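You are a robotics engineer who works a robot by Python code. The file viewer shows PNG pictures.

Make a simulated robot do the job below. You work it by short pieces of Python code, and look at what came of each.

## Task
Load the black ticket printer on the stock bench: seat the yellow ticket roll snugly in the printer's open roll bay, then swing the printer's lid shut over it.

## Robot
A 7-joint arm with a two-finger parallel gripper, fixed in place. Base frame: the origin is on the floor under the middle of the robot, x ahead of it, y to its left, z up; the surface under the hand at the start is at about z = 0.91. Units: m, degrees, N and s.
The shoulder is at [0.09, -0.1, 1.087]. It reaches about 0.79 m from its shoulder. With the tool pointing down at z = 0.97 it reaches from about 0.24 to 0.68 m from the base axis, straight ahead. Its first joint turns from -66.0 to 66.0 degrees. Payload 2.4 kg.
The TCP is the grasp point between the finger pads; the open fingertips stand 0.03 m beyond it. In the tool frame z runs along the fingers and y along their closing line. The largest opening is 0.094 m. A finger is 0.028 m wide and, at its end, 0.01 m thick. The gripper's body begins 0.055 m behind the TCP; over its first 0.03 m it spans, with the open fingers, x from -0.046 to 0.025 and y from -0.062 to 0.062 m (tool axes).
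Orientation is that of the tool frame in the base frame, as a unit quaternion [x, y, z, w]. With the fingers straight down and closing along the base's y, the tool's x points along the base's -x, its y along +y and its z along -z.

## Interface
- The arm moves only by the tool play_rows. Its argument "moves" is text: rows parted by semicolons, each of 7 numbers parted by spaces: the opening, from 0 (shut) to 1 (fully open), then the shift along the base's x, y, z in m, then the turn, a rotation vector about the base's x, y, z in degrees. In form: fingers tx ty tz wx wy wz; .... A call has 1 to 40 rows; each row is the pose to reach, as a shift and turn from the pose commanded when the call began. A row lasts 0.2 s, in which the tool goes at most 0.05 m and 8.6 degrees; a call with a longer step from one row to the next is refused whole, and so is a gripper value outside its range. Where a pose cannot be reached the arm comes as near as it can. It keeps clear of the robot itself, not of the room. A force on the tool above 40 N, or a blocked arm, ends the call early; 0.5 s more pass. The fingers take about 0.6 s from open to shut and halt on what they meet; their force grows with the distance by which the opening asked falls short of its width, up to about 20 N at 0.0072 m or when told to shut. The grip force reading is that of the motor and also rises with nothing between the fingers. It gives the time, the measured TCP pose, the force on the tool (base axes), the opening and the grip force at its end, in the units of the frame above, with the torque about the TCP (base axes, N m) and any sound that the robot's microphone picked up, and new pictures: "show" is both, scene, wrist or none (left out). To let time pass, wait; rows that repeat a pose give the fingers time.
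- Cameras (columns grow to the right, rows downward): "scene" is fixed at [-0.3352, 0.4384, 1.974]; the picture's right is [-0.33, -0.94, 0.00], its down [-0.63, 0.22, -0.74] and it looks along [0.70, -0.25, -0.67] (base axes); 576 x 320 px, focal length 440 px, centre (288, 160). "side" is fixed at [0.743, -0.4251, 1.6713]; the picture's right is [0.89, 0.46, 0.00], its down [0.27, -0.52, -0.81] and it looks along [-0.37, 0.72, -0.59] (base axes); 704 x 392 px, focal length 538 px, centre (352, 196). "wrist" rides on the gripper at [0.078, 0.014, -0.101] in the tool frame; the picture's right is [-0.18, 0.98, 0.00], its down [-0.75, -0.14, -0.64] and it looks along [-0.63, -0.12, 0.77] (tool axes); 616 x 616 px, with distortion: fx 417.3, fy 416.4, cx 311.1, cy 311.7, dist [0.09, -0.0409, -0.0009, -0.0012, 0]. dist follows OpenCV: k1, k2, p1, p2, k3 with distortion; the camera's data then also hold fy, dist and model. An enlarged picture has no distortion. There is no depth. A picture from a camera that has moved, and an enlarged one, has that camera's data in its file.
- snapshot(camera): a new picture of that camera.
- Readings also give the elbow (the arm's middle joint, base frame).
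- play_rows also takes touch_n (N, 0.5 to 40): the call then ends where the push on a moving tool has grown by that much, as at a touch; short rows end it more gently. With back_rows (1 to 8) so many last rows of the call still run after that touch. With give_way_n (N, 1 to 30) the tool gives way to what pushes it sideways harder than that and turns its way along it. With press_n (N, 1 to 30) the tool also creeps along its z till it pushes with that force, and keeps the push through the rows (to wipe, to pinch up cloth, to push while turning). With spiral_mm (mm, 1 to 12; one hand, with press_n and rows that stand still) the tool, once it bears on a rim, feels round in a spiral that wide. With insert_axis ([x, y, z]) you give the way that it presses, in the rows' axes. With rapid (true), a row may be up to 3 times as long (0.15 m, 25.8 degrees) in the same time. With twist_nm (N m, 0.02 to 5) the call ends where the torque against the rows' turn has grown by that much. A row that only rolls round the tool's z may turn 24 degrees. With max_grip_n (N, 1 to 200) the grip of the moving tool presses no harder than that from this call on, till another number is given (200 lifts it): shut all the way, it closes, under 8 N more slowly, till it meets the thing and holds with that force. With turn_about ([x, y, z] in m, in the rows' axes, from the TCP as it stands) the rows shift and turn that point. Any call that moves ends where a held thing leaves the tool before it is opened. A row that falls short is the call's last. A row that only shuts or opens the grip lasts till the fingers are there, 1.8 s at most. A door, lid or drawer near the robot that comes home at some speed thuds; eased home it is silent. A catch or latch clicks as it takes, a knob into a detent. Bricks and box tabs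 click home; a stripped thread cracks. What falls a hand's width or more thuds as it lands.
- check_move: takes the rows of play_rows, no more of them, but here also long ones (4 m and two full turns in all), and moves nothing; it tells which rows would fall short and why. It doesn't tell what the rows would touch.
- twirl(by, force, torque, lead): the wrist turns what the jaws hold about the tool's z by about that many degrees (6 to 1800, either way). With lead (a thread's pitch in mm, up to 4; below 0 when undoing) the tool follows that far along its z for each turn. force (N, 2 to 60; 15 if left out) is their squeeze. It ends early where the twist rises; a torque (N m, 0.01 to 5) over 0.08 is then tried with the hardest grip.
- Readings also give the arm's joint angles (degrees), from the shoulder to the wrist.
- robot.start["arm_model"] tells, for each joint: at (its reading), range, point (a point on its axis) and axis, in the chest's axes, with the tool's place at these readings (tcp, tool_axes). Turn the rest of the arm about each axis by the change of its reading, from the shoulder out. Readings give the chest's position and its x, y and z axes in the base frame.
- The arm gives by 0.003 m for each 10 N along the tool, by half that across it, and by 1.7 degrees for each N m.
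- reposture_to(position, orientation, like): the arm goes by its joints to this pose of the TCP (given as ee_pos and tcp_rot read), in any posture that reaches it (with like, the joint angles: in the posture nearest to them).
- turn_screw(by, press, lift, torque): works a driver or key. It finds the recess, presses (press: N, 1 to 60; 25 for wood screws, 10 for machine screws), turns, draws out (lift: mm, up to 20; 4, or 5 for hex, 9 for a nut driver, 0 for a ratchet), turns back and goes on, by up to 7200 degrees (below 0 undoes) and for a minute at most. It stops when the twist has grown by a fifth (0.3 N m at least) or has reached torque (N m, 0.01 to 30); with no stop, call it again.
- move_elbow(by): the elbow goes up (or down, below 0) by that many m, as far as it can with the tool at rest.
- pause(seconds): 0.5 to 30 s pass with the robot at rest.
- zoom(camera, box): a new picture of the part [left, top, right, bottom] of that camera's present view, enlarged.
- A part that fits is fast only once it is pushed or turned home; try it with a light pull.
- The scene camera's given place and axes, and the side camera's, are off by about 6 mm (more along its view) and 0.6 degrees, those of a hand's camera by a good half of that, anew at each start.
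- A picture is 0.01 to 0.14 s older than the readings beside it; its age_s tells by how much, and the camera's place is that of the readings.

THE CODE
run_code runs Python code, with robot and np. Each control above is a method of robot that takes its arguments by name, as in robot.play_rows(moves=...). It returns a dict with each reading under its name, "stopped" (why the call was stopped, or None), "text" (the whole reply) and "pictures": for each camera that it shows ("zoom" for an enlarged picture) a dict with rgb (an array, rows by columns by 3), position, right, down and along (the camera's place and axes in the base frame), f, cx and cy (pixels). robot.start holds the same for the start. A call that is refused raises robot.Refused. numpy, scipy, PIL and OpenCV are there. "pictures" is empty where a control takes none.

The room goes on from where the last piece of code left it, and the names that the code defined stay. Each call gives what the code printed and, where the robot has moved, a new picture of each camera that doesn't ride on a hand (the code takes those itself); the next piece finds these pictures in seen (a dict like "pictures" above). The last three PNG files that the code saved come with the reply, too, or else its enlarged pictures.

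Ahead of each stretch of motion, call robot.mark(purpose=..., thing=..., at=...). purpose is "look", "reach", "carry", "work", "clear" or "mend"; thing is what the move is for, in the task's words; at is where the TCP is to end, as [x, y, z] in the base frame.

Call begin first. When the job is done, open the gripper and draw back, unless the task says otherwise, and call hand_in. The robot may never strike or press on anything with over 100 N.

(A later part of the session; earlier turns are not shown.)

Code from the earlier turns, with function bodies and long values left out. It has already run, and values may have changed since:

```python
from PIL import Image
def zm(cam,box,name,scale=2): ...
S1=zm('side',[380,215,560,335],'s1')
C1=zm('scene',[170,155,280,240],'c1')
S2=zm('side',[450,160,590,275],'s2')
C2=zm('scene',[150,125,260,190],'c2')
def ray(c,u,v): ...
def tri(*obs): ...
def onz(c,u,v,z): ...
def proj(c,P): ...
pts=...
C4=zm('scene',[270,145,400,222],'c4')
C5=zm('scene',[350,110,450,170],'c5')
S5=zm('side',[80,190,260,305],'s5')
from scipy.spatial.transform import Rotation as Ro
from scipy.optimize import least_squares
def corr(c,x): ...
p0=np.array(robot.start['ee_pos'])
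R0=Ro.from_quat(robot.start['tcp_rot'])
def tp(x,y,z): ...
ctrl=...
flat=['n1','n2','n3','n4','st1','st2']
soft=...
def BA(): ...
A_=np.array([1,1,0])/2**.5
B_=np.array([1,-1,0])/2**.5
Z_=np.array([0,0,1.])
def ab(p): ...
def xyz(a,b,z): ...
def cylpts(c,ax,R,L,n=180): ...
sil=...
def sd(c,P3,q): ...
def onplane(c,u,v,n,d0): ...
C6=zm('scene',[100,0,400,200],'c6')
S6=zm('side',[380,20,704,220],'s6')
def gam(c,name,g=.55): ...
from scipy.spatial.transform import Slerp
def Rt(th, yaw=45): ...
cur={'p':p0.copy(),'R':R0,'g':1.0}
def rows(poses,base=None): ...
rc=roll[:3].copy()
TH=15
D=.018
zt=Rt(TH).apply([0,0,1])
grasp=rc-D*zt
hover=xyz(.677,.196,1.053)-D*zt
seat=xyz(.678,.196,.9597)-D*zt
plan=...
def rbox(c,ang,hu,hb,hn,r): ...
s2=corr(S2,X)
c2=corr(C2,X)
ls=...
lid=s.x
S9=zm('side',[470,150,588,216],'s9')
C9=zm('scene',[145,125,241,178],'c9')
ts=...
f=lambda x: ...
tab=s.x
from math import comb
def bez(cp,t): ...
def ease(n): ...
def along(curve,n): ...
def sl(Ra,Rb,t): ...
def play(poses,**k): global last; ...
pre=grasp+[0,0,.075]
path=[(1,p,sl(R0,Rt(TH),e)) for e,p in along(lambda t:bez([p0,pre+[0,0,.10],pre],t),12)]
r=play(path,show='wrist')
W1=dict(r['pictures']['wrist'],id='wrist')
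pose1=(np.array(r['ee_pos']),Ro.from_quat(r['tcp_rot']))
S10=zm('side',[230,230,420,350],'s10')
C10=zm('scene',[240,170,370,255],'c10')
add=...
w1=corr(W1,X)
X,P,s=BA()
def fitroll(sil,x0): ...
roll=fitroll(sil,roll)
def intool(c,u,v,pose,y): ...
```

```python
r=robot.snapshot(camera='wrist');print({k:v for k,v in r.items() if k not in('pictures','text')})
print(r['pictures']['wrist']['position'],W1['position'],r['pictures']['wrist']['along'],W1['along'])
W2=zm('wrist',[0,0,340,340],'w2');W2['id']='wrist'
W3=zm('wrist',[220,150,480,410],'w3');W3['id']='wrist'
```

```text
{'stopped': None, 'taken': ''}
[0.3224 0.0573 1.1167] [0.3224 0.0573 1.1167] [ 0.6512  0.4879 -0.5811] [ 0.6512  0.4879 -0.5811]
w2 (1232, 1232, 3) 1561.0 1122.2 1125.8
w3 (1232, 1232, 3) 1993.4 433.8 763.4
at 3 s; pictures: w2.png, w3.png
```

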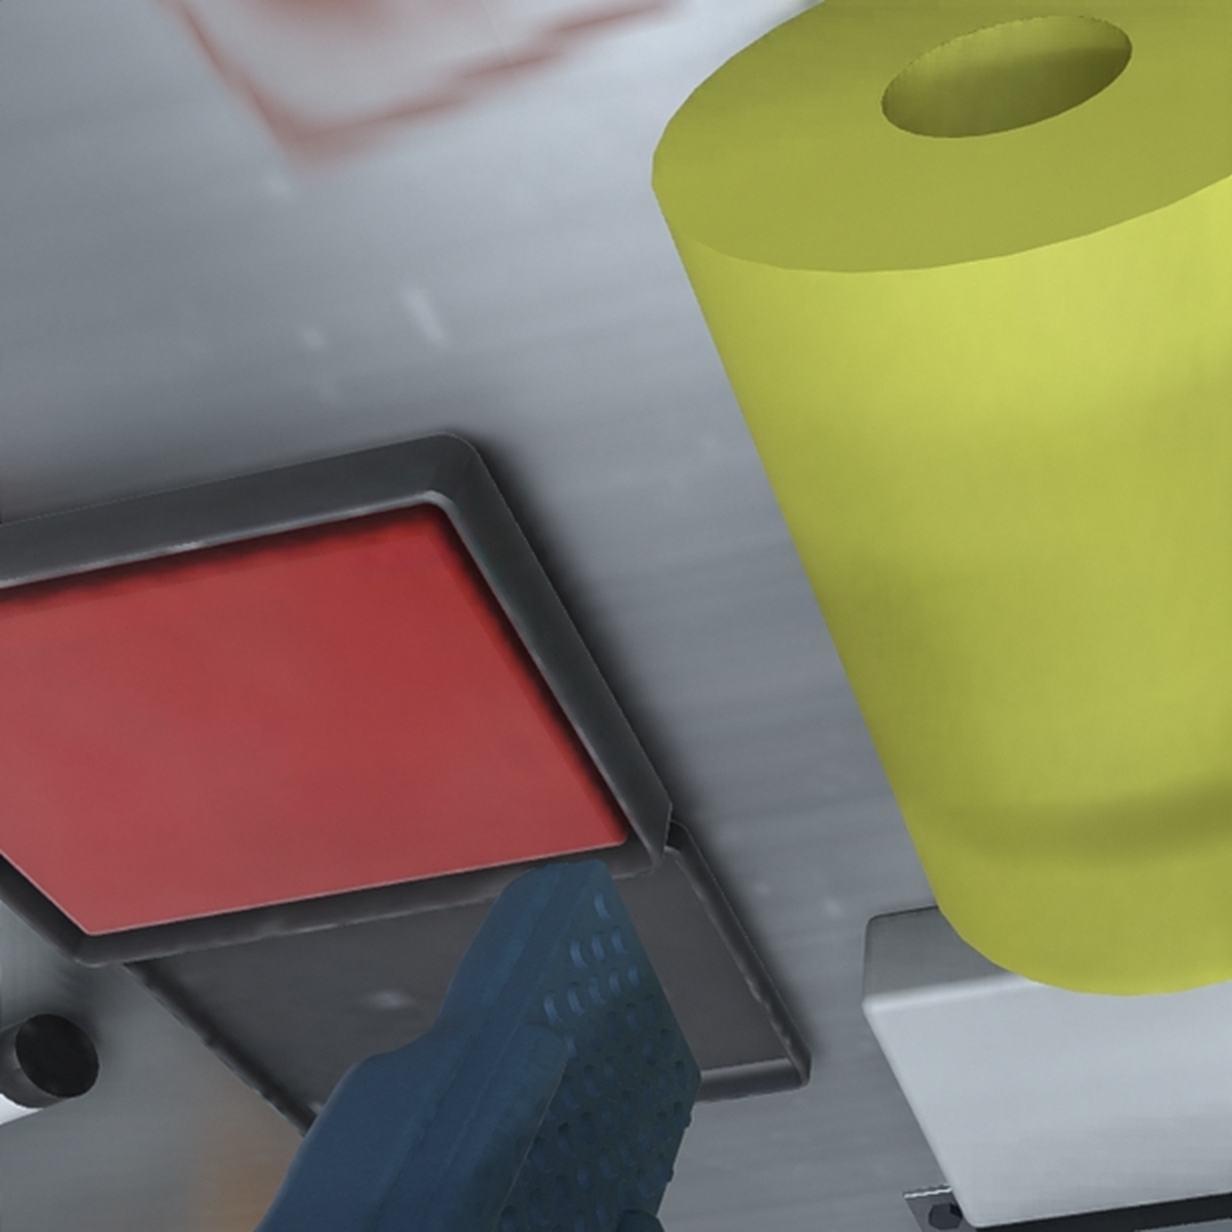

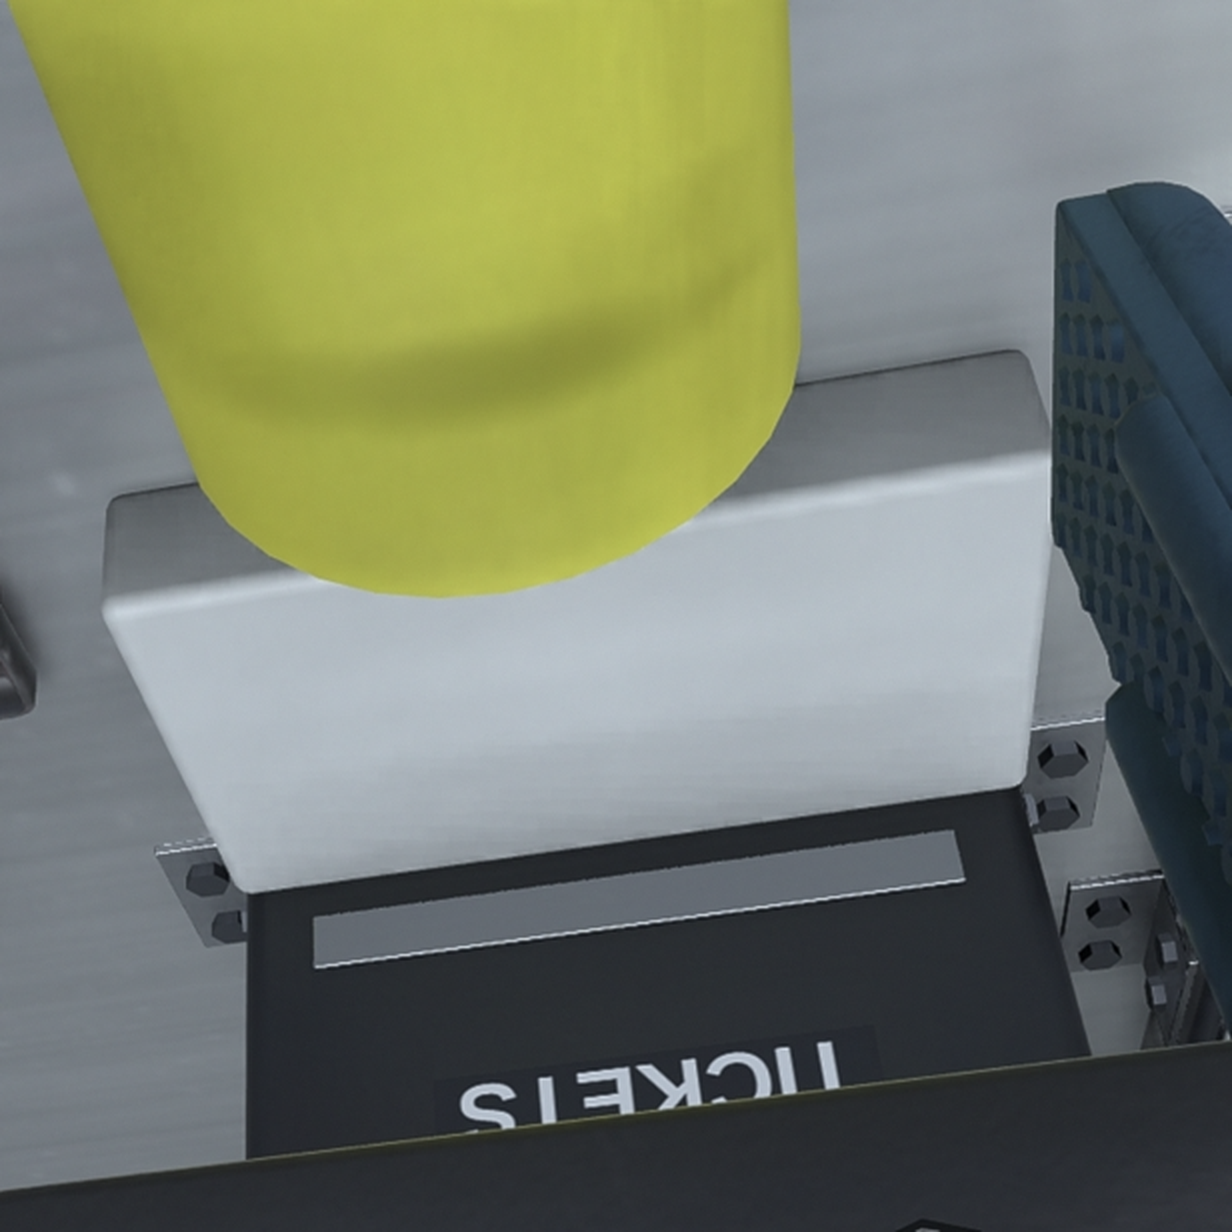

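```python
for k in pts: pts[k]=[o for o in pts[k] if o[0] is not W1]
for k,o in {'hole':(W2,1007,75),'inkFL':(W2,438,503),'inkBL':(W2,628,842),'inkBR':(W2,89,935),'trayFR':(W3,108,611),'trayBR':(W3,247,892),'brk':(W3,156,846)}.items(): pts[k].append(o)
pts['trayBL']=[(S1,254,380),(C1,680,577),(W3,1022,785)]
pose0=(p0,R0)
# tool-fixed screws: (camera,u,v,pose,kind,sign x,sign y,half opening)
scr=[(S5,358,367,pose0,'f',1,-1,.047),(S5,433,397,pose0,'f',-1,-1,.047),(C5,306,278,pose0,'f',-1,1,.047),(C5,339,322,pose0,'f',1,1,.047),
(S10,644,388,pose1,'f',1,-1,.047),(S10,703,364,pose1,'f',-1,-1,.047),(C10,523,348,pose1,'f',-1,1,.047),(C10,560,369,pose1,'f',1,1,.047),
(C5,484,289,pose0,'B',1,1,0),(C5,555,272,pose0,'b',1,1,0),(S5,613,258,pose0,'B',-1,-1,0),(S5,696,192,pose0,'b',-1,-1,0),
(W1,543,409,pose1,'B',1,1,0),(W1,417.5,421,pose1,'b',1,1,0),(W1,148.5,451.5,pose1,'b',1,-1,0),(W1,45,465,pose1,'B',1,-1,0)]
level=[('bayFL','bayFR'),('bayFR','bayBR'),('lidL','lidR'),('trayFL','trayFR'),('trayBL','trayBR'),('inkBL','inkBR')]
def BA():
    keys=list(pts);x0=np.r_[np.zeros(18),0.91,np.concatenate([tri(*pts[k])[0] for k in keys]),.009,.015,-.045,.022,.036,.022,-.064]
    def err(c,u,v,p,x):
        c2=corr(c,x);return (proj(c2,p)[0]-[u,v])/c['f']*((p-c2['position'])@c2['along'])
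    def f(x):
        r=[]
        for i,s in enumerate((1,1,.55)):
            r+=list(x[6*i:6*i+3]/(np.array([.004,.004,.007])*s));r+=list(x[6*i+3:6*i+6]/np.radians(.4*s))
        r.append((x[18]-.91)/.006)
        Q={k:x[19+3*j:22+3*j] for j,k in enumerate(keys)}
        for k,p in Q.items():
            for c,u,v in pts[k]: r+=list(err(c,u,v,p,x)/soft.get(k,.0006))
            if k in flat+['brk']: r.append((p[2]-x[18])/.0004)
        for k,l in level: r.append((Q[k][2]-Q[l][2])/.0006)
        for c,u,v,p in ctrl: r+=list(err(c,u,v,p,x)/.0012)
        fx,fy,fz,bx,by1,by2,bz=x[-7:]
        for c,u,v,po,k,sx,sy,h in scr:
            q=[sx*fx,sy*(h+fy),fz] if k=='f' else [sx*bx,sy*(by1 if k=='B' else by2),bz]
            r+=list(err(c,u,v,po[0]+po[1].apply(q),x)/.0006)
        return np.array(r)
    s=least_squares(f,x0,x_scale=.001,loss='soft_l1',max_nfev=25)
    return s.x,{k:s.x[19+3*j:22+3*j] for j,k in enumerate(keys)},s
X,P,s=BA();print(s.cost,X[:18].reshape(3,6),X[18],X[-7:]);print(s.fun[-2*len(scr):].reshape(-1,2).T*.6)
for k in ('bayFL','bayBR','bayFR','hole','trayFR','trayFL','lidL','lidR'): print(k,ab(P[k]))
roll=fitroll(sil,roll);print(ab(roll[:3]),roll[3:])
assert np.linalg.norm(roll[:3]-rc)<.005
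rc=roll[:3].copy();D=.019;grasp=rc-D*zt
robot.mark(purpose='reach',thing='yellow ticket roll',at=grasp.tolist())
a=cur['p'].copy()
r=play([(1,a+(grasp-a)*e,Rt(TH)) for e in ease(5)]+[(0,grasp,Rt(TH))],show='wrist')
Image.fromarray(r['pictures']['wrist']['rgb']).save('w4.png')
S11=zm('side',[250,255,400,350],'s11');S11['id']='side'
```

```text
31.158958634203536 [[ 0.0033 -0.0004 -0.0091 -0.0068  0.0035  0.0009]
 [ 0.0013 -0.0011  0.0027 -0.003  -0.0003 -0.0049]
 [ 0.0001 -0.0023 -0.002  -0.0026  0.0056 -0.    ]] 0.9094212701262219 [ 0.0076  0.016  -0.0485  0.0246  0.0388  0.0212 -0.0642]
[[ 0.1085  0.0133  0.1349 -0.0613 -0.7924 -0.2781  0.4024  0.8141 -0.0561
  -0.2096  0.1759  0.156   0.2077  0.1048  0.1662  0.0214]
 [-0.1881 -0.0083  0.1915 -0.4994  0.6215  0.1249  0.3858  0.3983 -0.1952
  -0.1945 -0.1512  0.0375 -0.1077 -0.08   -0.0542 -0.1062]]
bayFL [0.6283 0.138  1.0058]
bayBR [0.7374 0.2492 1.0057]
bayFR [0.629  0.2502 1.0058]
hole [0.3282 0.1999 0.9451]
trayFR [0.4741 0.2602 0.9316]
trayFL [0.4739 0.1282 0.9315]
lidL [0.7317 0.1287 1.1376]
lidR [0.7321 0.2589 1.1375]
[0.3766 0.1997 0.9453] [0.7899 0.036  0.0968]
clock: 5.4
ee_pos: [0.4037, 0.122, 0.9629]
tcp_rot: [-0.38, 0.916, 0.05, 0.118]
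force: [0.1, 0.5, -0.4]
torque: [-0.03, 0.02, 0.0]
gripper_width: 0.0722
grasp_force: 20.5
joint angles: [33.4, -65.2, 24.6, 125.5, 12.8, 15.9, -25.3]
elbow: [0.2337, 0.0045, 1.376]
joints allow a turn about the tool's z of: [240.0, -150.0]
chest position: [0.0004, 0.0008, 1.1202]
chest axes: [[1.0, 0.0, 0.0], [0.0, 1.0, 0.0], [0.0, 0.0, 1.0]]
ab [0.3717 0.1992 0.9629] cmd [0.3717 0.1997 0.9636] rot err [-0.1157  0.271   0.0764]
s11 (784, 1408, 3) 4444.0 926.8 -487.0
at 5 s; pictures: scene, side, w4.png, s11.png
```

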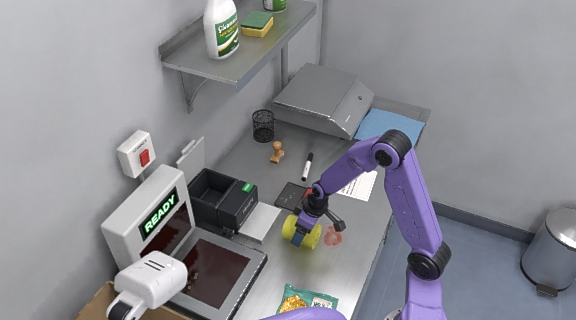

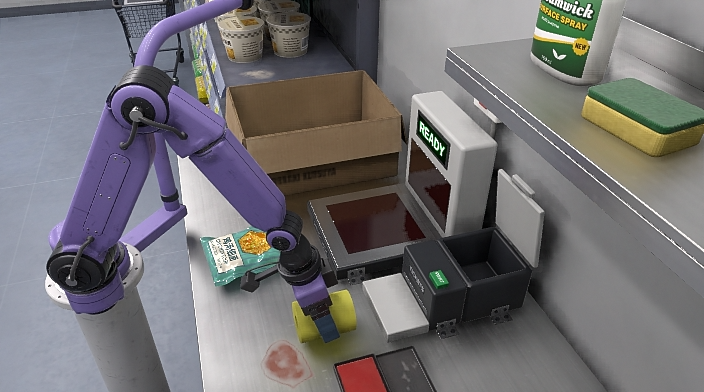

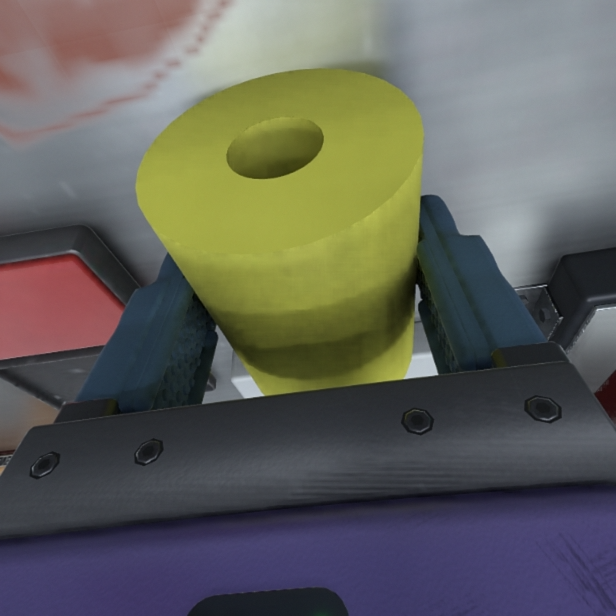

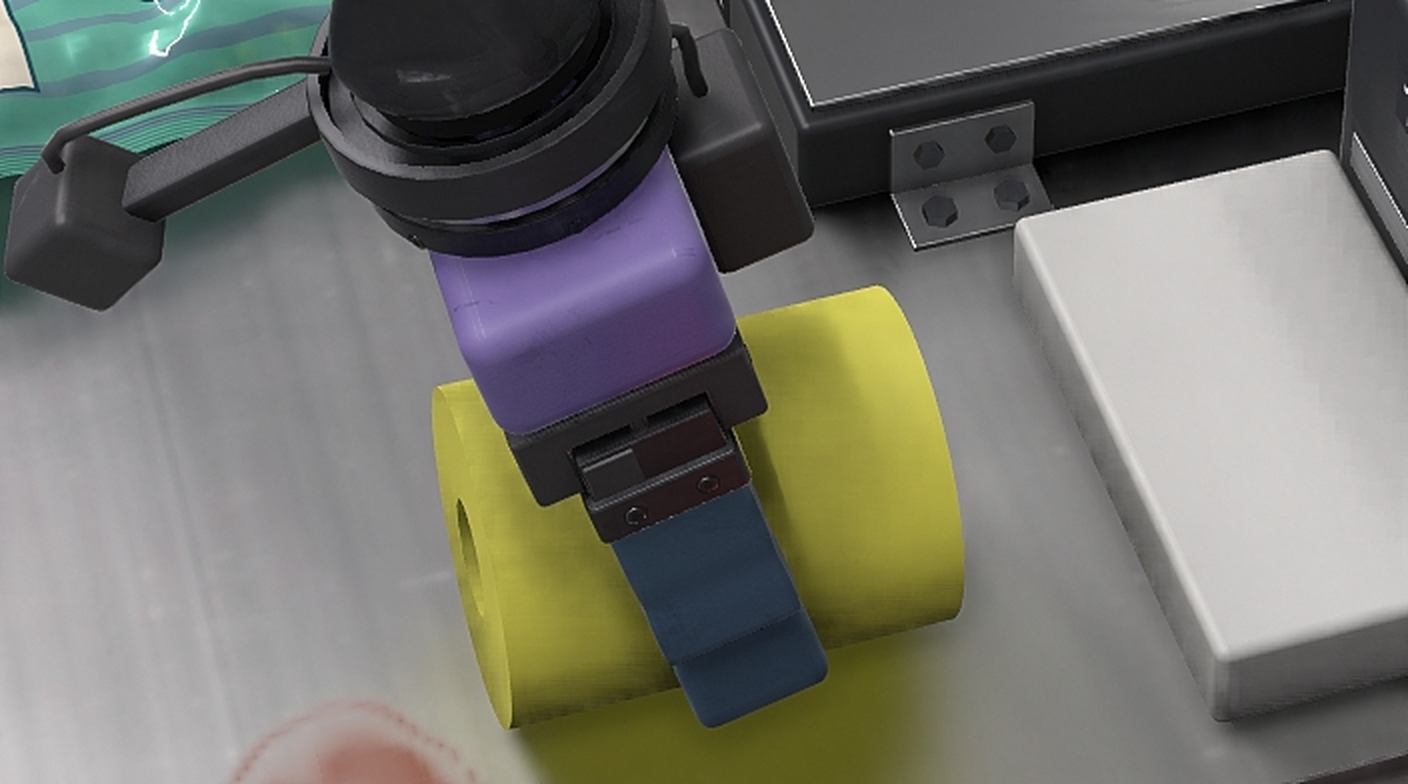

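```python
pose2=(np.array(r['ee_pos']),Ro.from_quat(r['tcp_rot']))
scr+=[(S11,636,516,pose2,'f',1,-1,.0361),(S11,707,484,pose2,'f',-1,-1,.0361)]
W4=dict(r['pictures']['wrist'],id='wrist')
off=-D*zt
hover=xyz(.678,.194,1.056)+off;seat=xyz(.683,.194,.9575)+off
cp=[cur['p'],cur['p']+[0,0,.14],xyz(.46,.197,1.09)+off,hover]
path=[(0,p,Rt(TH)) for e,p in along(lambda t:bez(cp,t),17)]
print(robot.check_move(moves=rows(path))['text'])
robot.mark(purpose='carry',thing='yellow ticket roll',at=seat.tolist())
r=play(path,show='none')
pose3=(np.array(r['ee_pos']),Ro.from_quat(r['tcp_rot']))
W5=zm('wrist',[60,0,500,440],'w5');W5['id']='wrist'
S12=zm('side',[400,185,570,290],'s12');S12['id']='side';gam(S12,'s12',.7)
C12=zm('scene',[160,135,280,215],'c12');C12['id']='scene';gam(C12,'c12',.7)
```

```text
every row is in reach
clock: 9.2
ee_pos: [0.6132, 0.3397, 1.0743]
tcp_rot: [-0.381, 0.915, 0.051, 0.122]
force: [0.6, -0.2, -2.6]
torque: [-0.05, 0.0, 0.03]
gripper_width: 0.0722
grasp_force: 19.7
joint angles: [-6.0, -27.1, 57.2, 36.3, 3.3, 71.8, -12.7]
elbow: [0.3477, 0.1563, 1.2572]
joints allow a turn about the tool's z of: [190.0, -160.0]
chest position: [0.0004, 0.0008, 1.1202]
chest axes: [[1.0, 0.0, 0.0], [0.0, 1.0, 0.0], [0.0, 0.0, 1.0]]
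ab [0.6738 0.1934 1.0743] cmd [0.6731 0.194  1.0744] rot err [ 0.1551 -0.1249  0.2158]
w5 (1232, 1232, 3) 1198.4 699.0 864.6
s12 (784, 1408, 3) 4020.8 -289.0 82.2
c12 (640, 1152, 3) 3516.8 1120.0 200.0
at 9 s; pictures: scene, side, w5.png, s12.png, c12.png
```

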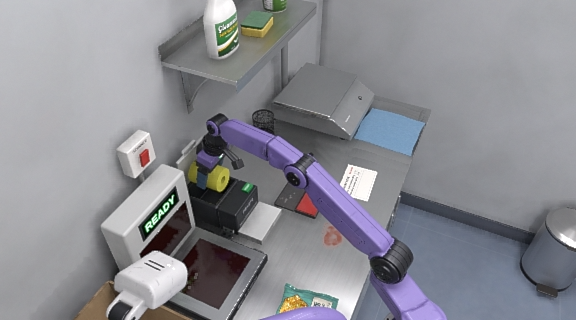

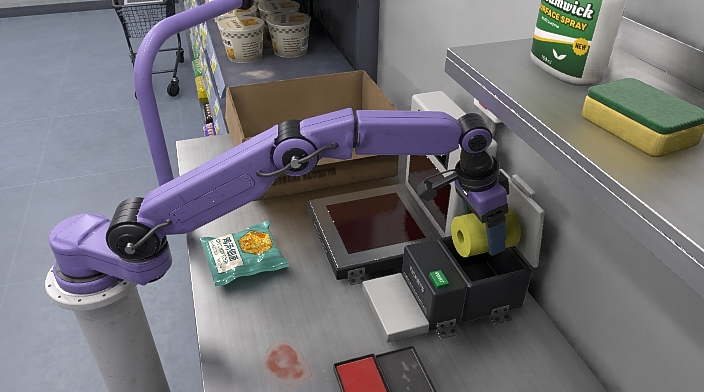

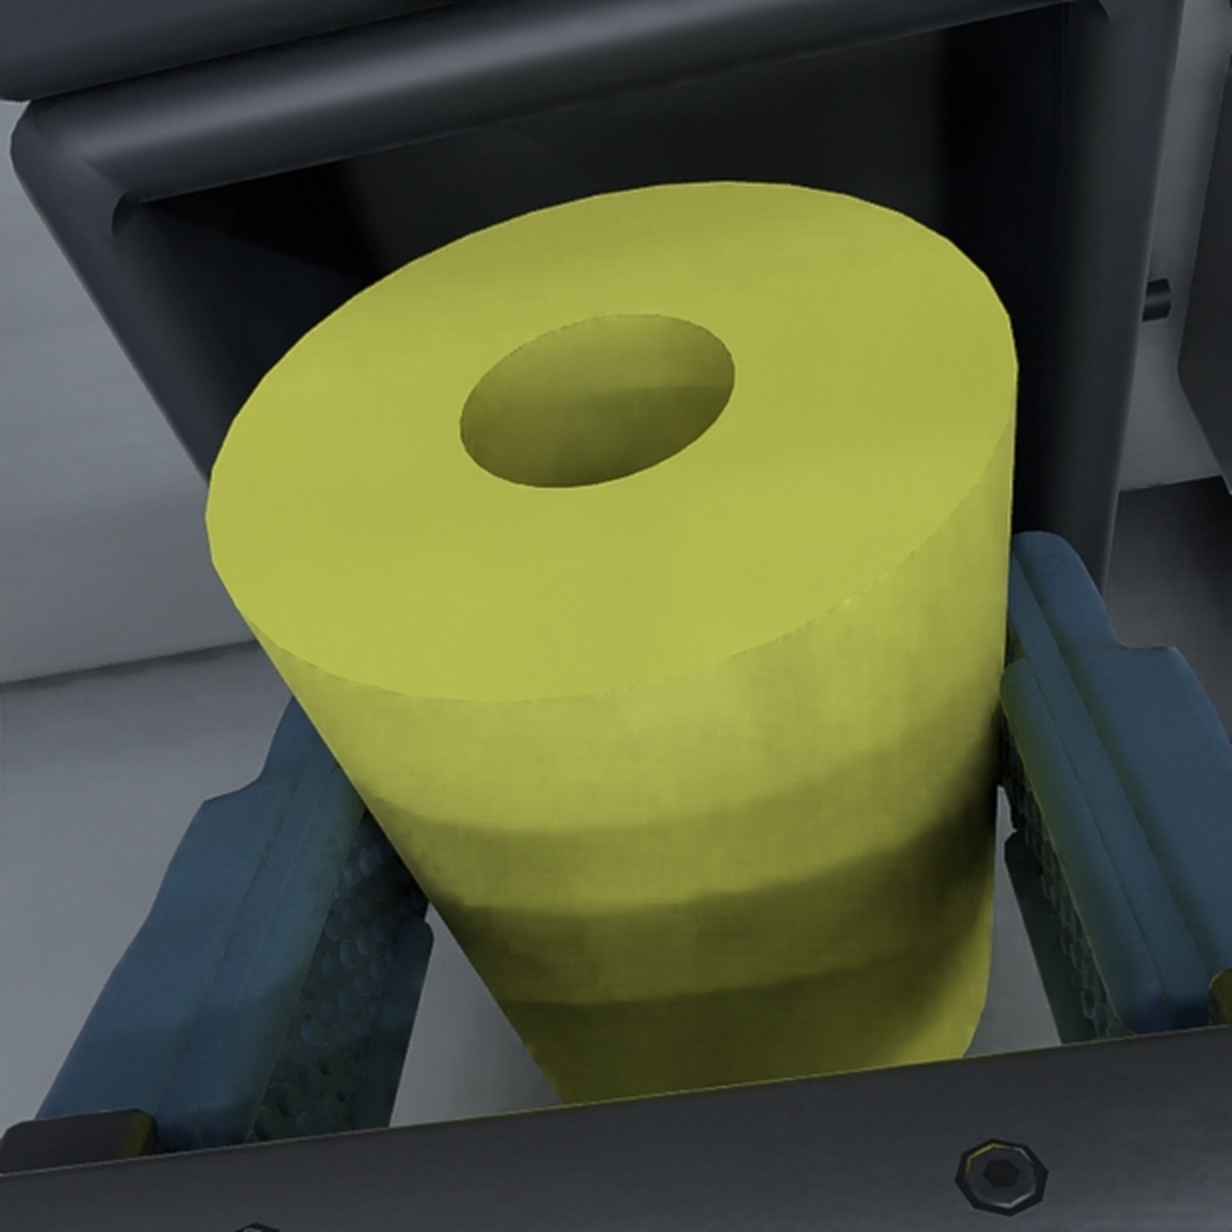

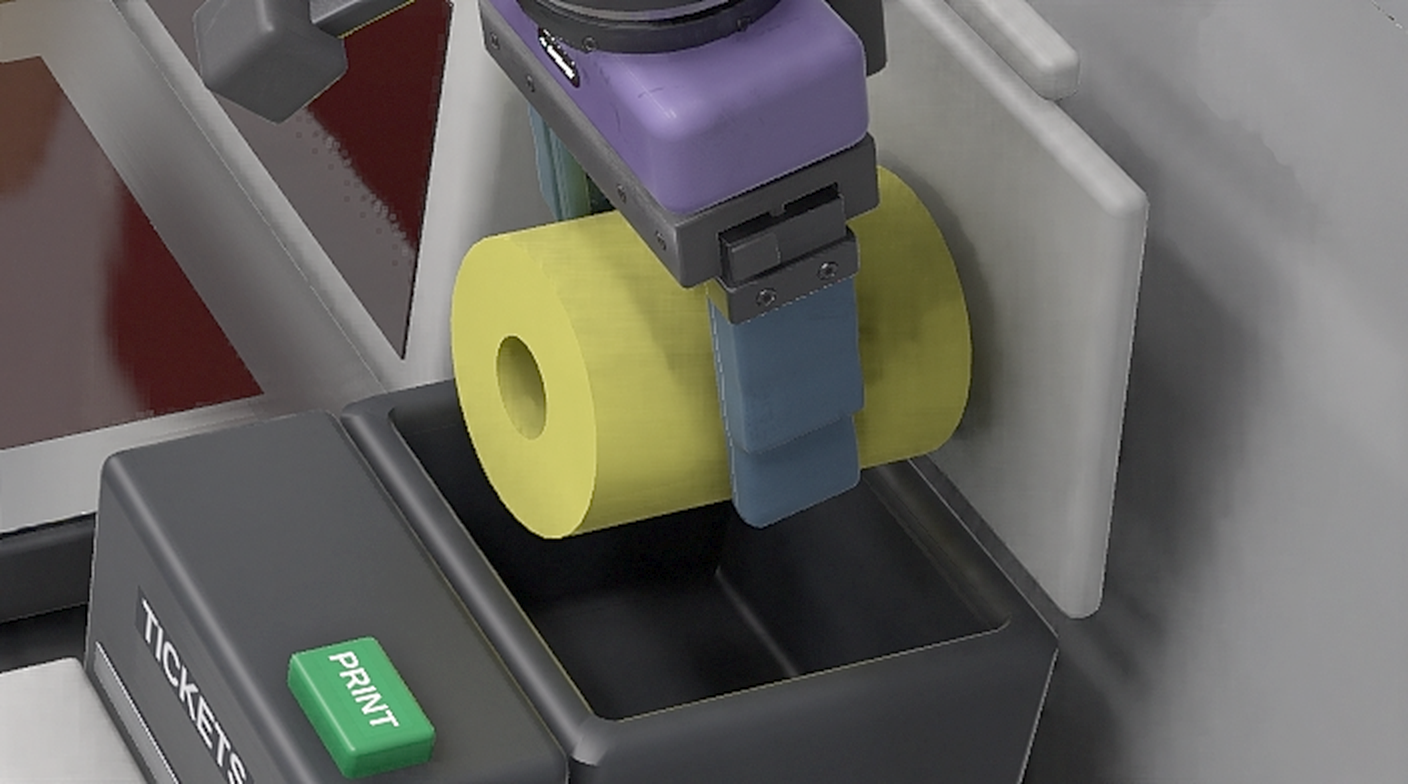

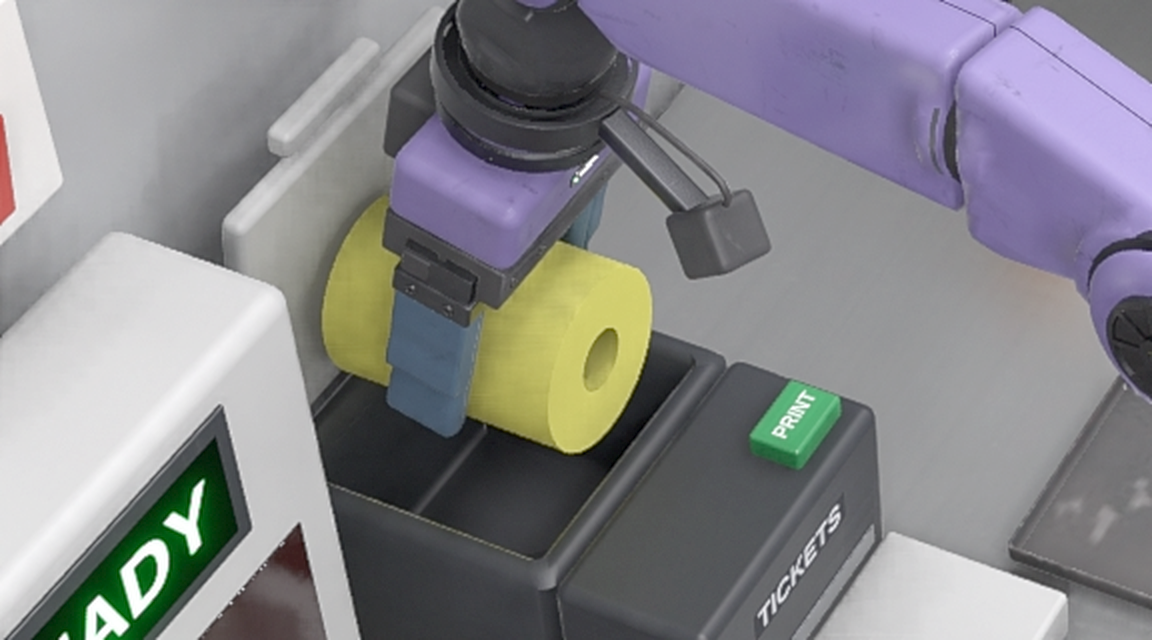

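```python
scr+=[(S12,766,298,pose3,'f',1,-1,.0361),(S12,827,270,pose3,'f',-1,-1,.0361),(C12,410,289,pose3,'f',-1,1,.0361),(C12,448,309,pose3,'f',1,1,.0361),
(S12,495,41,pose3,'B',1,1,0),(S12,530,83,pose3,'b',1,1,0),(S12,621,193,pose3,'b',1,-1,0),(S12,660,240,pose3,'B',1,-1,0)]
pts['hole2']=[(S12,521,388),(C12,601,359),(W5,598,397)]
pts['bayFR'].append((W5,116,228));pts['bayFL'].append((W5,1108,18))
X,P,s=BA();print(s.cost,X[:18].reshape(3,6),X[18],X[-7:]);print(s.fun[-2*len(scr):].reshape(-1,2).T*.6)
for k in ('bayFL','bayBR','bayFR','hole','hole2','trayFR','trayFL','lidL','lidR','btnBL'): print(k,ab(P[k]))
sil2=[(S12,[(452,320),(462,260),(490,238),(560,221),(465,415),(505,503),(555,539),(650,518),(720,500),(880,465),(935,449),(963,410),(971,355),(955,265),(915,190),(885,167)]),
(C12,[(322,320),(335,262),(378,200),(335,366),(380,384),(480,423),(568,454),(620,415),(648,345),(652,300),(635,267),(595,250)]),
(W5,[(207,515),(260,382),(400,268),(560,205),(725,181),(890,207),(985,280),(1017,365),(1010,550),(997,800),(986,1000),(250,625),(400,853),(555,1090)])]
def f(x):
    P3=cylpts(x[:3],np.array([np.cos(x[3]),np.sin(x[3]),x[6]]),x[4],x[5])
    return np.concatenate([sd(corr(c,X),P3,q) for c,q in sil2])*1000
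s=least_squares(f,np.r_[pose3[0]-off,np.pi/4,.036,.096,0],x_scale=.001);roll2=s.x
print('roll',ab(roll2[:3]),np.degrees(roll2[3]),roll2[4:6],np.degrees(roll2[6]),np.abs(s.fun).max())
def fitlid():
    global lid,tab
    L=[(corr(S2,X),ls[0][1]),(corr(C2,X),ls[1][1])]
    f=lambda x:np.concatenate([sd(c,rbox(xyz(*x[:3]),*x[3:],.0045),q) for c,q in L])*1000
    lid=least_squares(f,[.74,.195,1.074,1.43,.065,.067,.0055],x_scale=.001).x
    f=lambda x:np.concatenate([sd(corr(c,X),rbox(xyz(*x[:3]),lid[3],*x[3:]),q) for c,q in ts])*1000
    tab=least_squares(f,[.736,.195,1.144,.006,.03,.005,.002],x_scale=.001).x
    print('lid',lid,np.degrees(lid[3]),'tab',tab)
fitlid()
s1=corr(S1,X);print('wall',ab(onz(s1,1090,505,X[18])))
```

```text
35.99748216479736 [[ 0.0024 -0.0014 -0.0083 -0.0075  0.0044  0.0009]
 [ 0.0009  0.0005  0.0027 -0.0008  0.0003 -0.0026]
 [ 0.     -0.0021 -0.0023 -0.0018  0.0056  0.0001]] 0.9100392889695695 [ 0.0076  0.0161 -0.0486  0.0246  0.039   0.0214 -0.0645]
[[ 0.0622 -0.0603  0.1495 -0.0676 -0.5458 -0.0981  0.3234  0.6844 -0.0414
  -0.1834  0.0354  0.0129  0.402   0.3123  0.0995 -0.0238  0.1284  0.3713
   0.1771  0.4151  0.4844  0.0448  0.0436  0.0881 -0.0632 -0.0592]
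 [-0.0586  0.0617  0.2786 -0.439   0.9305  0.425   0.5891  0.5723 -0.247
  -0.2533 -0.2663 -0.0837 -0.1506 -0.1204 -0.0537 -0.1037 -0.655  -0.4643
  -0.1658  0.045  -0.2111 -0.0099  0.2883  0.3437 -0.0092 -0.043 ]]
bayFL [0.6293 0.1368 1.0058]
bayBR [0.737  0.2494 1.0057]
bayFR [0.6296 0.25   1.0058]
hole [0.3278 0.1996 0.9459]
hole2 [0.6301 0.1926 1.0571]
trayFR [0.4736 0.2599 0.9321]
trayFL [0.4737 0.1281 0.9321]
lidL [0.7316 0.1291 1.1374]
lidR [0.7318 0.2593 1.1373]
btnBL [0.5842 0.2178 1.0122]
roll [0.6789 0.1923 1.057 ] 45.08768458802147 [0.0362 0.0972] 0.22258878324973203 1.8211148026626678
lid [0.7409 0.1939 1.0745 1.4313 0.0657 0.0679 0.0048] 82.00745534245215 tab [0.7372 0.1943 1.1443 0.0054 0.0297 0.0043 0.0016]
wall [0.7771 0.2306 0.91  ]
at 9 s; pictures: none, as the robot has not moved
```

```python
a=cur['p'].copy()
steps=[(.003,.0004,-.004),(.0043,.0006,-.010),(.0045,.0006,-.03),(.0045,.0006,-.06),(.0045,.0006,-.09),(.0045,.0006,-.094),(.0045,.0006,-.0965)]+[(.0045,.0006,-.098-.001*i) for i in range(7)]
path=[(0,a+xyz(*q),Rt(TH)) for q in steps]
print(robot.check_move(moves=rows(path))['text'])
robot.mark(purpose='carry',thing='yellow ticket roll',at=(a+xyz(.0045,.0006,-.099)).tolist())
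r=play(path,touch_n=5,show='wrist')
Image.fromarray(r['pictures']['wrist']['rgb']).save('w6.png')
S13=zm('side',[400,200,570,305],'s13');S13['id']='side';gam(S13,'s13',.7)
C13=zm('scene',[160,145,280,225],'c13');C13['id']='scene';gam(C13,'c13',.7)
```

```text
every row is in reach
clock: 15.0
ee_pos: [0.6171, 0.3423, 0.9739]
tcp_rot: [-0.381, 0.915, 0.051, 0.122]
force: [0.3, 0.3, -2.7]
torque: [-0.01, 0.02, 0.01]
gripper_width: 0.0722
grasp_force: 20.1
joint angles: [-1.0, -33.2, 64.8, 42.3, 3.3, 58.1, -12.4]
elbow: [0.3616, 0.1569, 1.2175]
joints allow a turn about the tool's z of: [190.0, -160.0]
chest position: [0.0004, 0.0008, 1.1202]
chest axes: [[1.0, 0.0, 0.0], [0.0, 1.0, 0.0], [0.0, 0.0, 1.0]]
stopped in row 13: the force on the tool changed by as much as was asked; the commanded pose now lies on the row's line, as far along as the tool got
ab [0.6784 0.1943 0.9739] cmd [0.6776 0.1946 0.9704] rot err [ 0.1551 -0.1249  0.2158]
s13 (784, 1408, 3) 4020.8 -289.0 -29.8
c13 (640, 1152, 3) 3516.8 1120.0 120.0
at 15 s; pictures: scene, side, w6.png, s13.png, c13.png
```

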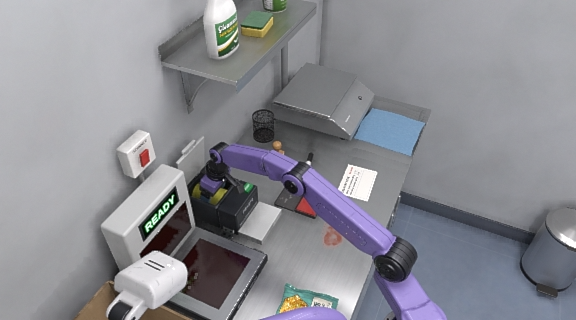

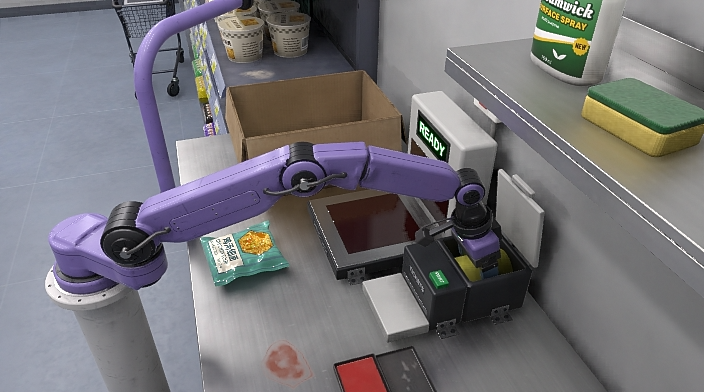

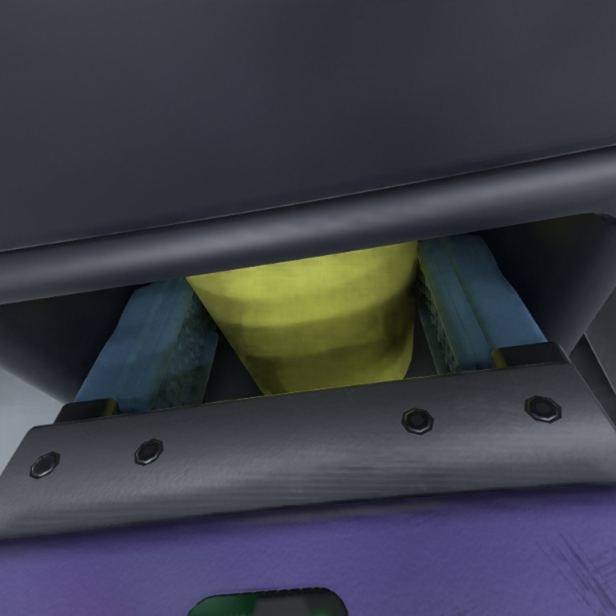

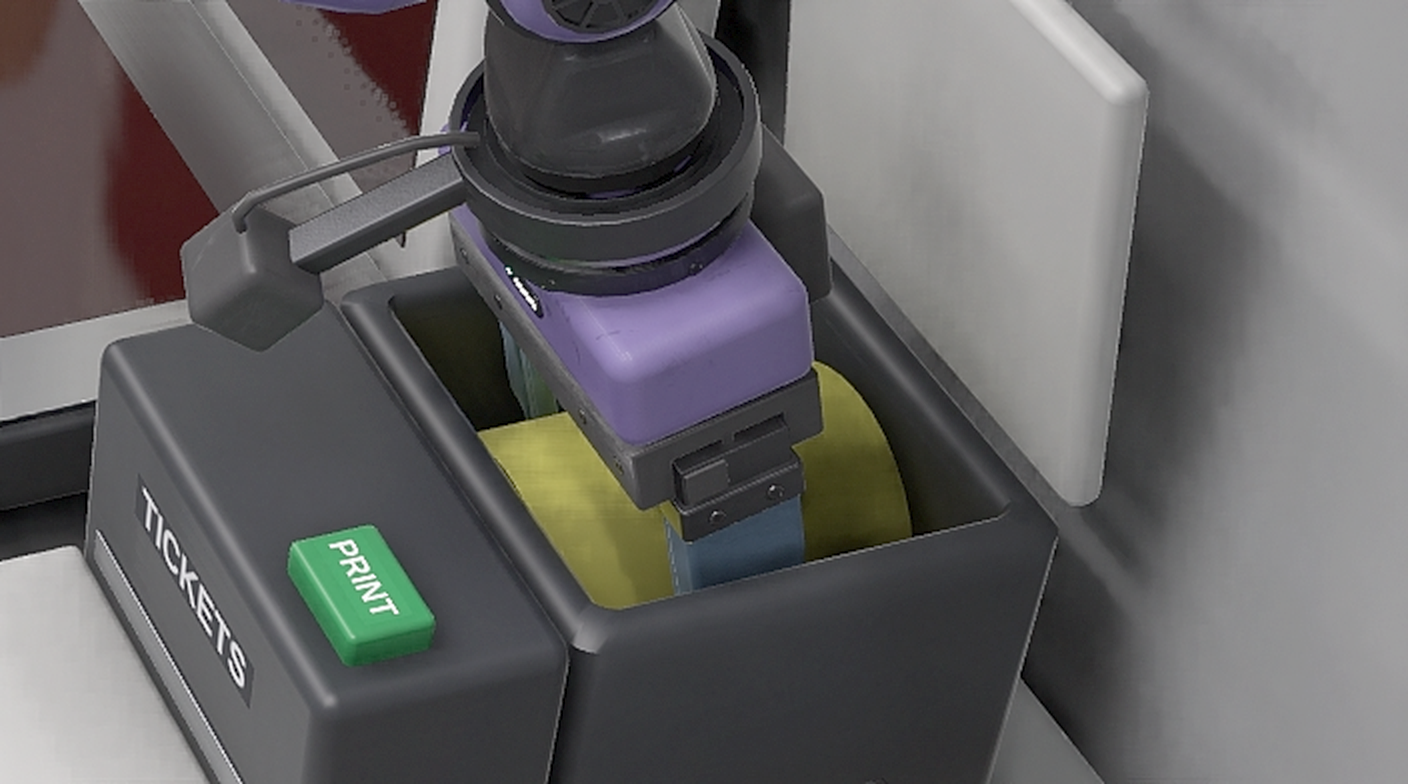

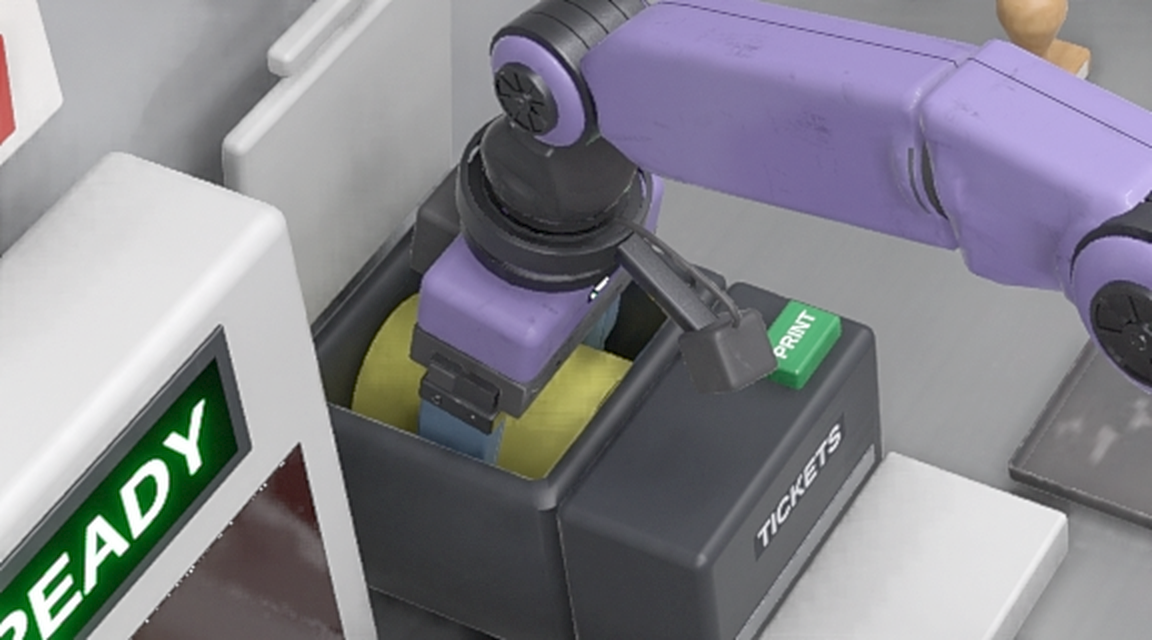

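```python
cur['p']=xyz(.6776,.1946,.9739);cur['R']=Rt(TH)
a=cur['p'].copy();G=.82
top=a+xyz(0,-.0004,.085)
path=[(G,a,Rt(TH))]+[(G,a+(top-a)*e,Rt(TH)) for e in ease(6)]
robot.mark(purpose='clear',thing='yellow ticket roll',at=top.tolist())
r=play(path,show='wrist')
Image.fromarray(r['pictures']['wrist']['rgb']).save('w7.png')
S14=zm('side',[400,200,570,305],'s14');S14['id']='side';gam(S14,'s14',.7)
# plan the way to the lid's tab (tip centre path), nothing moves here
def tcp_of(T,th): return T-.03*Rt(th).apply([0,0,1])
T0=cur['p']+.03*zt;T1=xyz(.7420,.1945,1.1520)
cp=[T0,xyz(.684,.1945,1.11),xyz(.672,.1945,1.175),xyz(.715,.1945,1.170),T1]
path2=[]
for e,T in along(lambda t:bez(cp,t),13):
    k=np.clip(e/.72,0,1);th=15+30*np.sin(k*np.pi/2)
    path2.append((G,tcp_of(T,th),Rt(th)));R=Rt(th)
    print(round(th,1),'tip',ab(T)[[0,2]],'low',ab(T+R.apply([.014,0,0]))[[0,2]],'up',ab(T+R.apply([-.014,0,0]))[[0,2]],'wrist',ab(T+R.apply([0,0,-.228]))[[0,2]])
print(robot.check_move(moves=rows(path2))['text'])
c6=corr(dict(C6,id='scene'),X);s6=corr(dict(S6,id='side'),X);print('shelf lip',ab(tri((c6,535,297),(s6,391,203))[0]))
```

```text
clock: 17.3
ee_pos: [0.6164, 0.3431, 1.0594]
tcp_rot: [-0.381, 0.915, 0.05, 0.121]
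force: [-0.4, -0.1, 0.3]
torque: [0.05, 0.0, -0.03]
gripper_width: 0.0773
grasp_force: 0.1
joint angles: [-5.8, -27.4, 58.9, 36.0, 3.3, 70.4, -12.7]
elbow: [0.3551, 0.1584, 1.2487]
joints allow a turn about the tool's z of: [190.0, -160.0]
chest position: [0.0004, 0.0008, 1.1202]
chest axes: [[1.0, 0.0, 0.0], [0.0, 1.0, 0.0], [0.0, 0.0, 1.0]]
ab [0.6785 0.1933 1.0594] cmd [0.6776 0.1942 1.0589] rot err [ 0.0066 -0.0634  0.2078]
s14 (784, 1408, 3) 4020.8 -289.0 -29.8
16.0 tip [0.6853 1.0325] low [0.6719 1.0287] up [0.6988 1.0363] wrist [0.6227 1.2517]
18.7 tip [0.6851 1.0401] low [0.6719 1.0356] up [0.6984 1.0446] wrist [0.6119 1.256 ]
23.1 tip [0.6847 1.0522] low [0.6719 1.0467] up [0.6976 1.0577] wrist [0.5952 1.2619]
28.6 tip [0.6842 1.0682] low [0.6719 1.0615] up [0.6965 1.0749] wrist [0.575  1.2684]
34.4 tip [0.6836 1.0871] low [0.6721 1.0792] up [0.6952 1.095 ] wrist [0.5548 1.2752]
39.6 tip [0.6837 1.1079] low [0.6729 1.099 ] up [0.6945 1.1168] wrist [0.5385 1.2837]
43.2 tip [0.6857 1.1292] low [0.6755 1.1196] up [0.6959 1.1388] wrist [0.5296 1.2954]
44.9 tip [0.6919 1.1489] low [0.682 1.139] up [0.7019 1.1587] wrist [0.5311 1.3104]
45.0 tip [0.7059 1.1609] low [0.696 1.151] up [0.7158 1.1708] wrist [0.5447 1.3221]
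45.0 tip [0.7217 1.1611] low [0.7118 1.1512] up [0.7316 1.171 ] wrist [0.5605 1.3223]
45.0 tip [0.7332 1.157 ] low [0.7233 1.1471] up [0.7431 1.1669] wrist [0.572  1.3182]
45.0 tip [0.7398 1.1534] low [0.7299 1.1435] up [0.7497 1.1633] wrist [0.5786 1.3146]
45.0 tip [0.742 1.152] low [0.7321 1.1421] up [0.7519 1.1619] wrist [0.5808 1.3132]
every row is in reach
shelf lip [0.559  0.2026 1.3775]
at 17 s; pictures: scene, side, w7.png, s14.png
```

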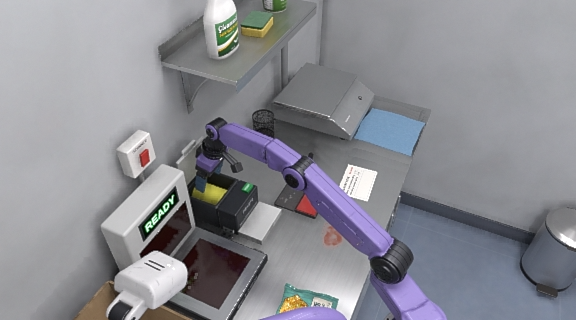

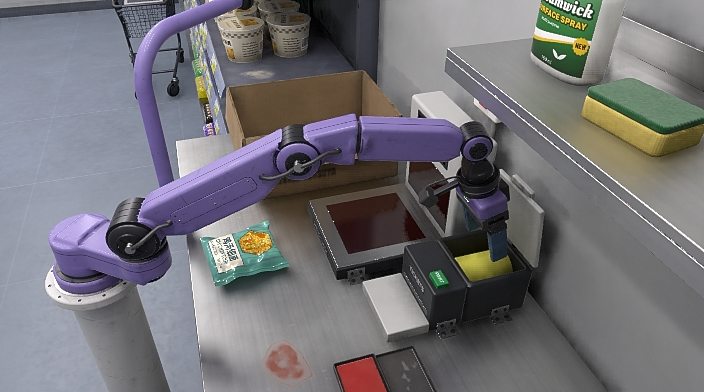

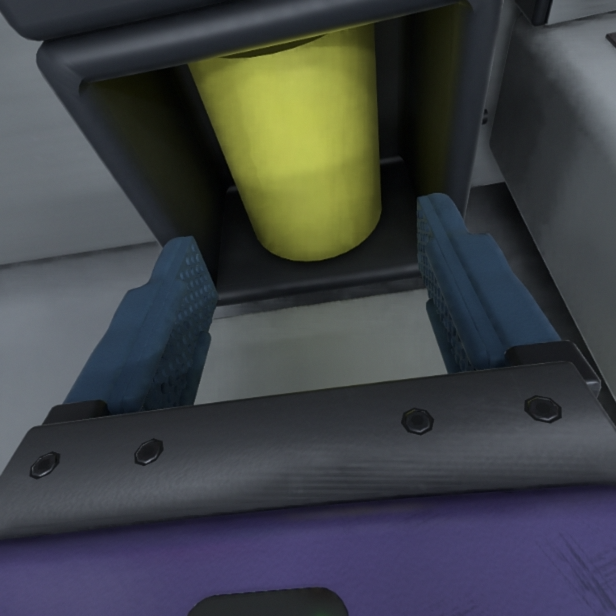

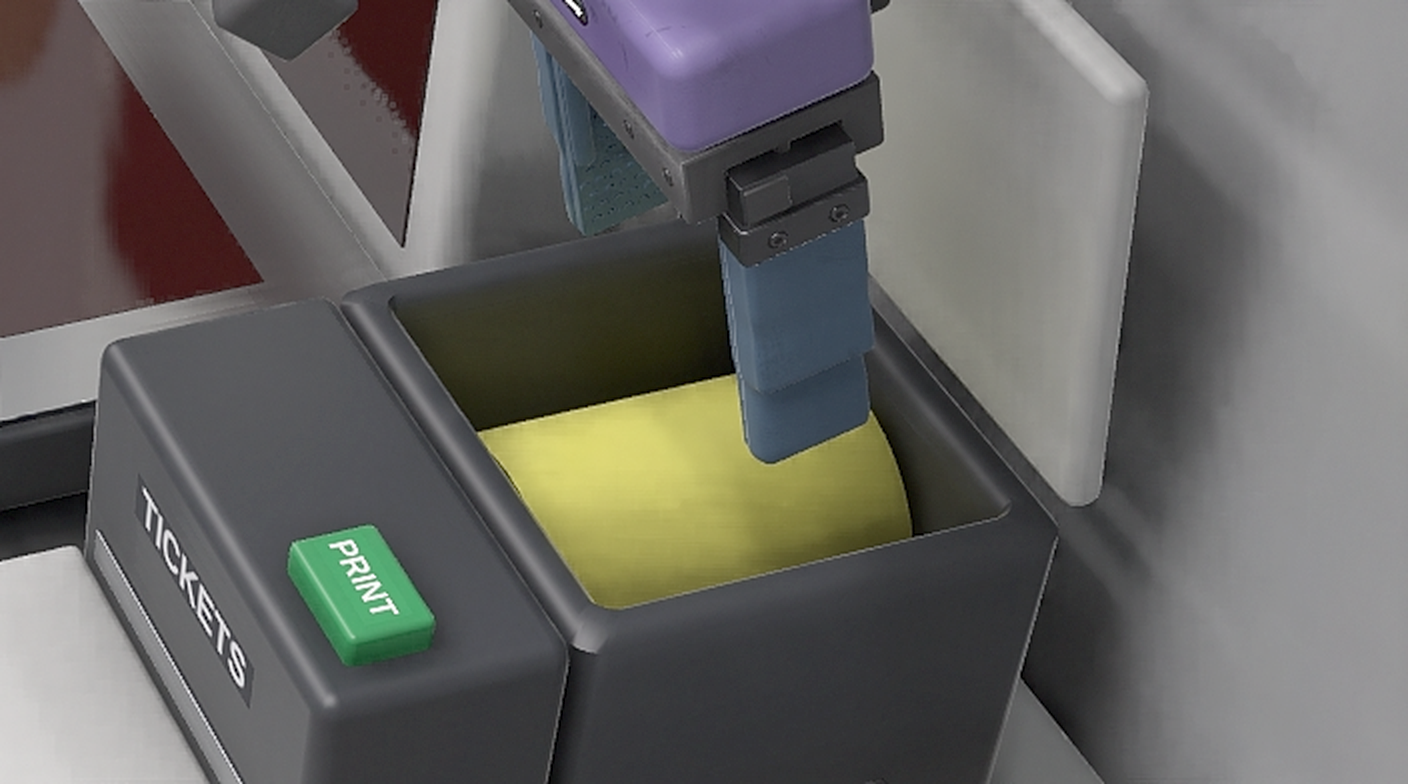

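```python
robot.mark(purpose='reach',thing="printer's lid",at=path2[-1][1].tolist())
r=play(path2,show='none')
pose4=(np.array(r['ee_pos']),Ro.from_quat(r['tcp_rot']))
W8=zm('wrist',[120,60,500,440],'w8');W8['id']='wrist'
S15=zm('side',[470,150,588,216],'s15');S15['id']='side'
C15=zm('scene',[145,120,241,173],'c15');C15['id']='scene'
for y in(-.0386,.0386): print('low corner',ab(pose4[0]+pose4[1].apply([.014,y,.03])))
```

```text
clock: 20.3
ee_pos: [0.647, 0.3728, 1.1735]
tcp_rot: [-0.354, 0.854, 0.147, 0.353]
force: [-0.6, 0.8, 0.3]
torque: [-0.01, -0.02, -0.02]
gripper_width: 0.0773
grasp_force: 0.0
joint angles: [5.4, -39.9, 48.0, 43.7, 10.6, 44.3, -15.0]
elbow: [0.327, 0.1203, 1.292]
joints allow a turn about the tool's z of: [200.0, -160.0]
chest position: [0.0004, 0.0008, 1.1202]
chest axes: [[1.0, 0.0, 0.0], [0.0, 1.0, 0.0], [0.0, 0.0, 1.0]]
ab [0.7211 0.1939 1.1735] cmd [0.7208 0.1945 1.1732] rot err [0.0061 0.0871 0.0573]
w8 (1232, 1232, 3) 1377.4 618.2 810.0
s15 (784, 1408, 3) 6396.8 -1398.6 546.4
c15 (640, 1152, 3) 5275.2 1716.0 482.0
low corner [0.7324 0.2324 1.1423]
low corner [0.7324 0.1552 1.1424]
at 20 s; pictures: scene, side, w8.png, s15.png, c15.png
```

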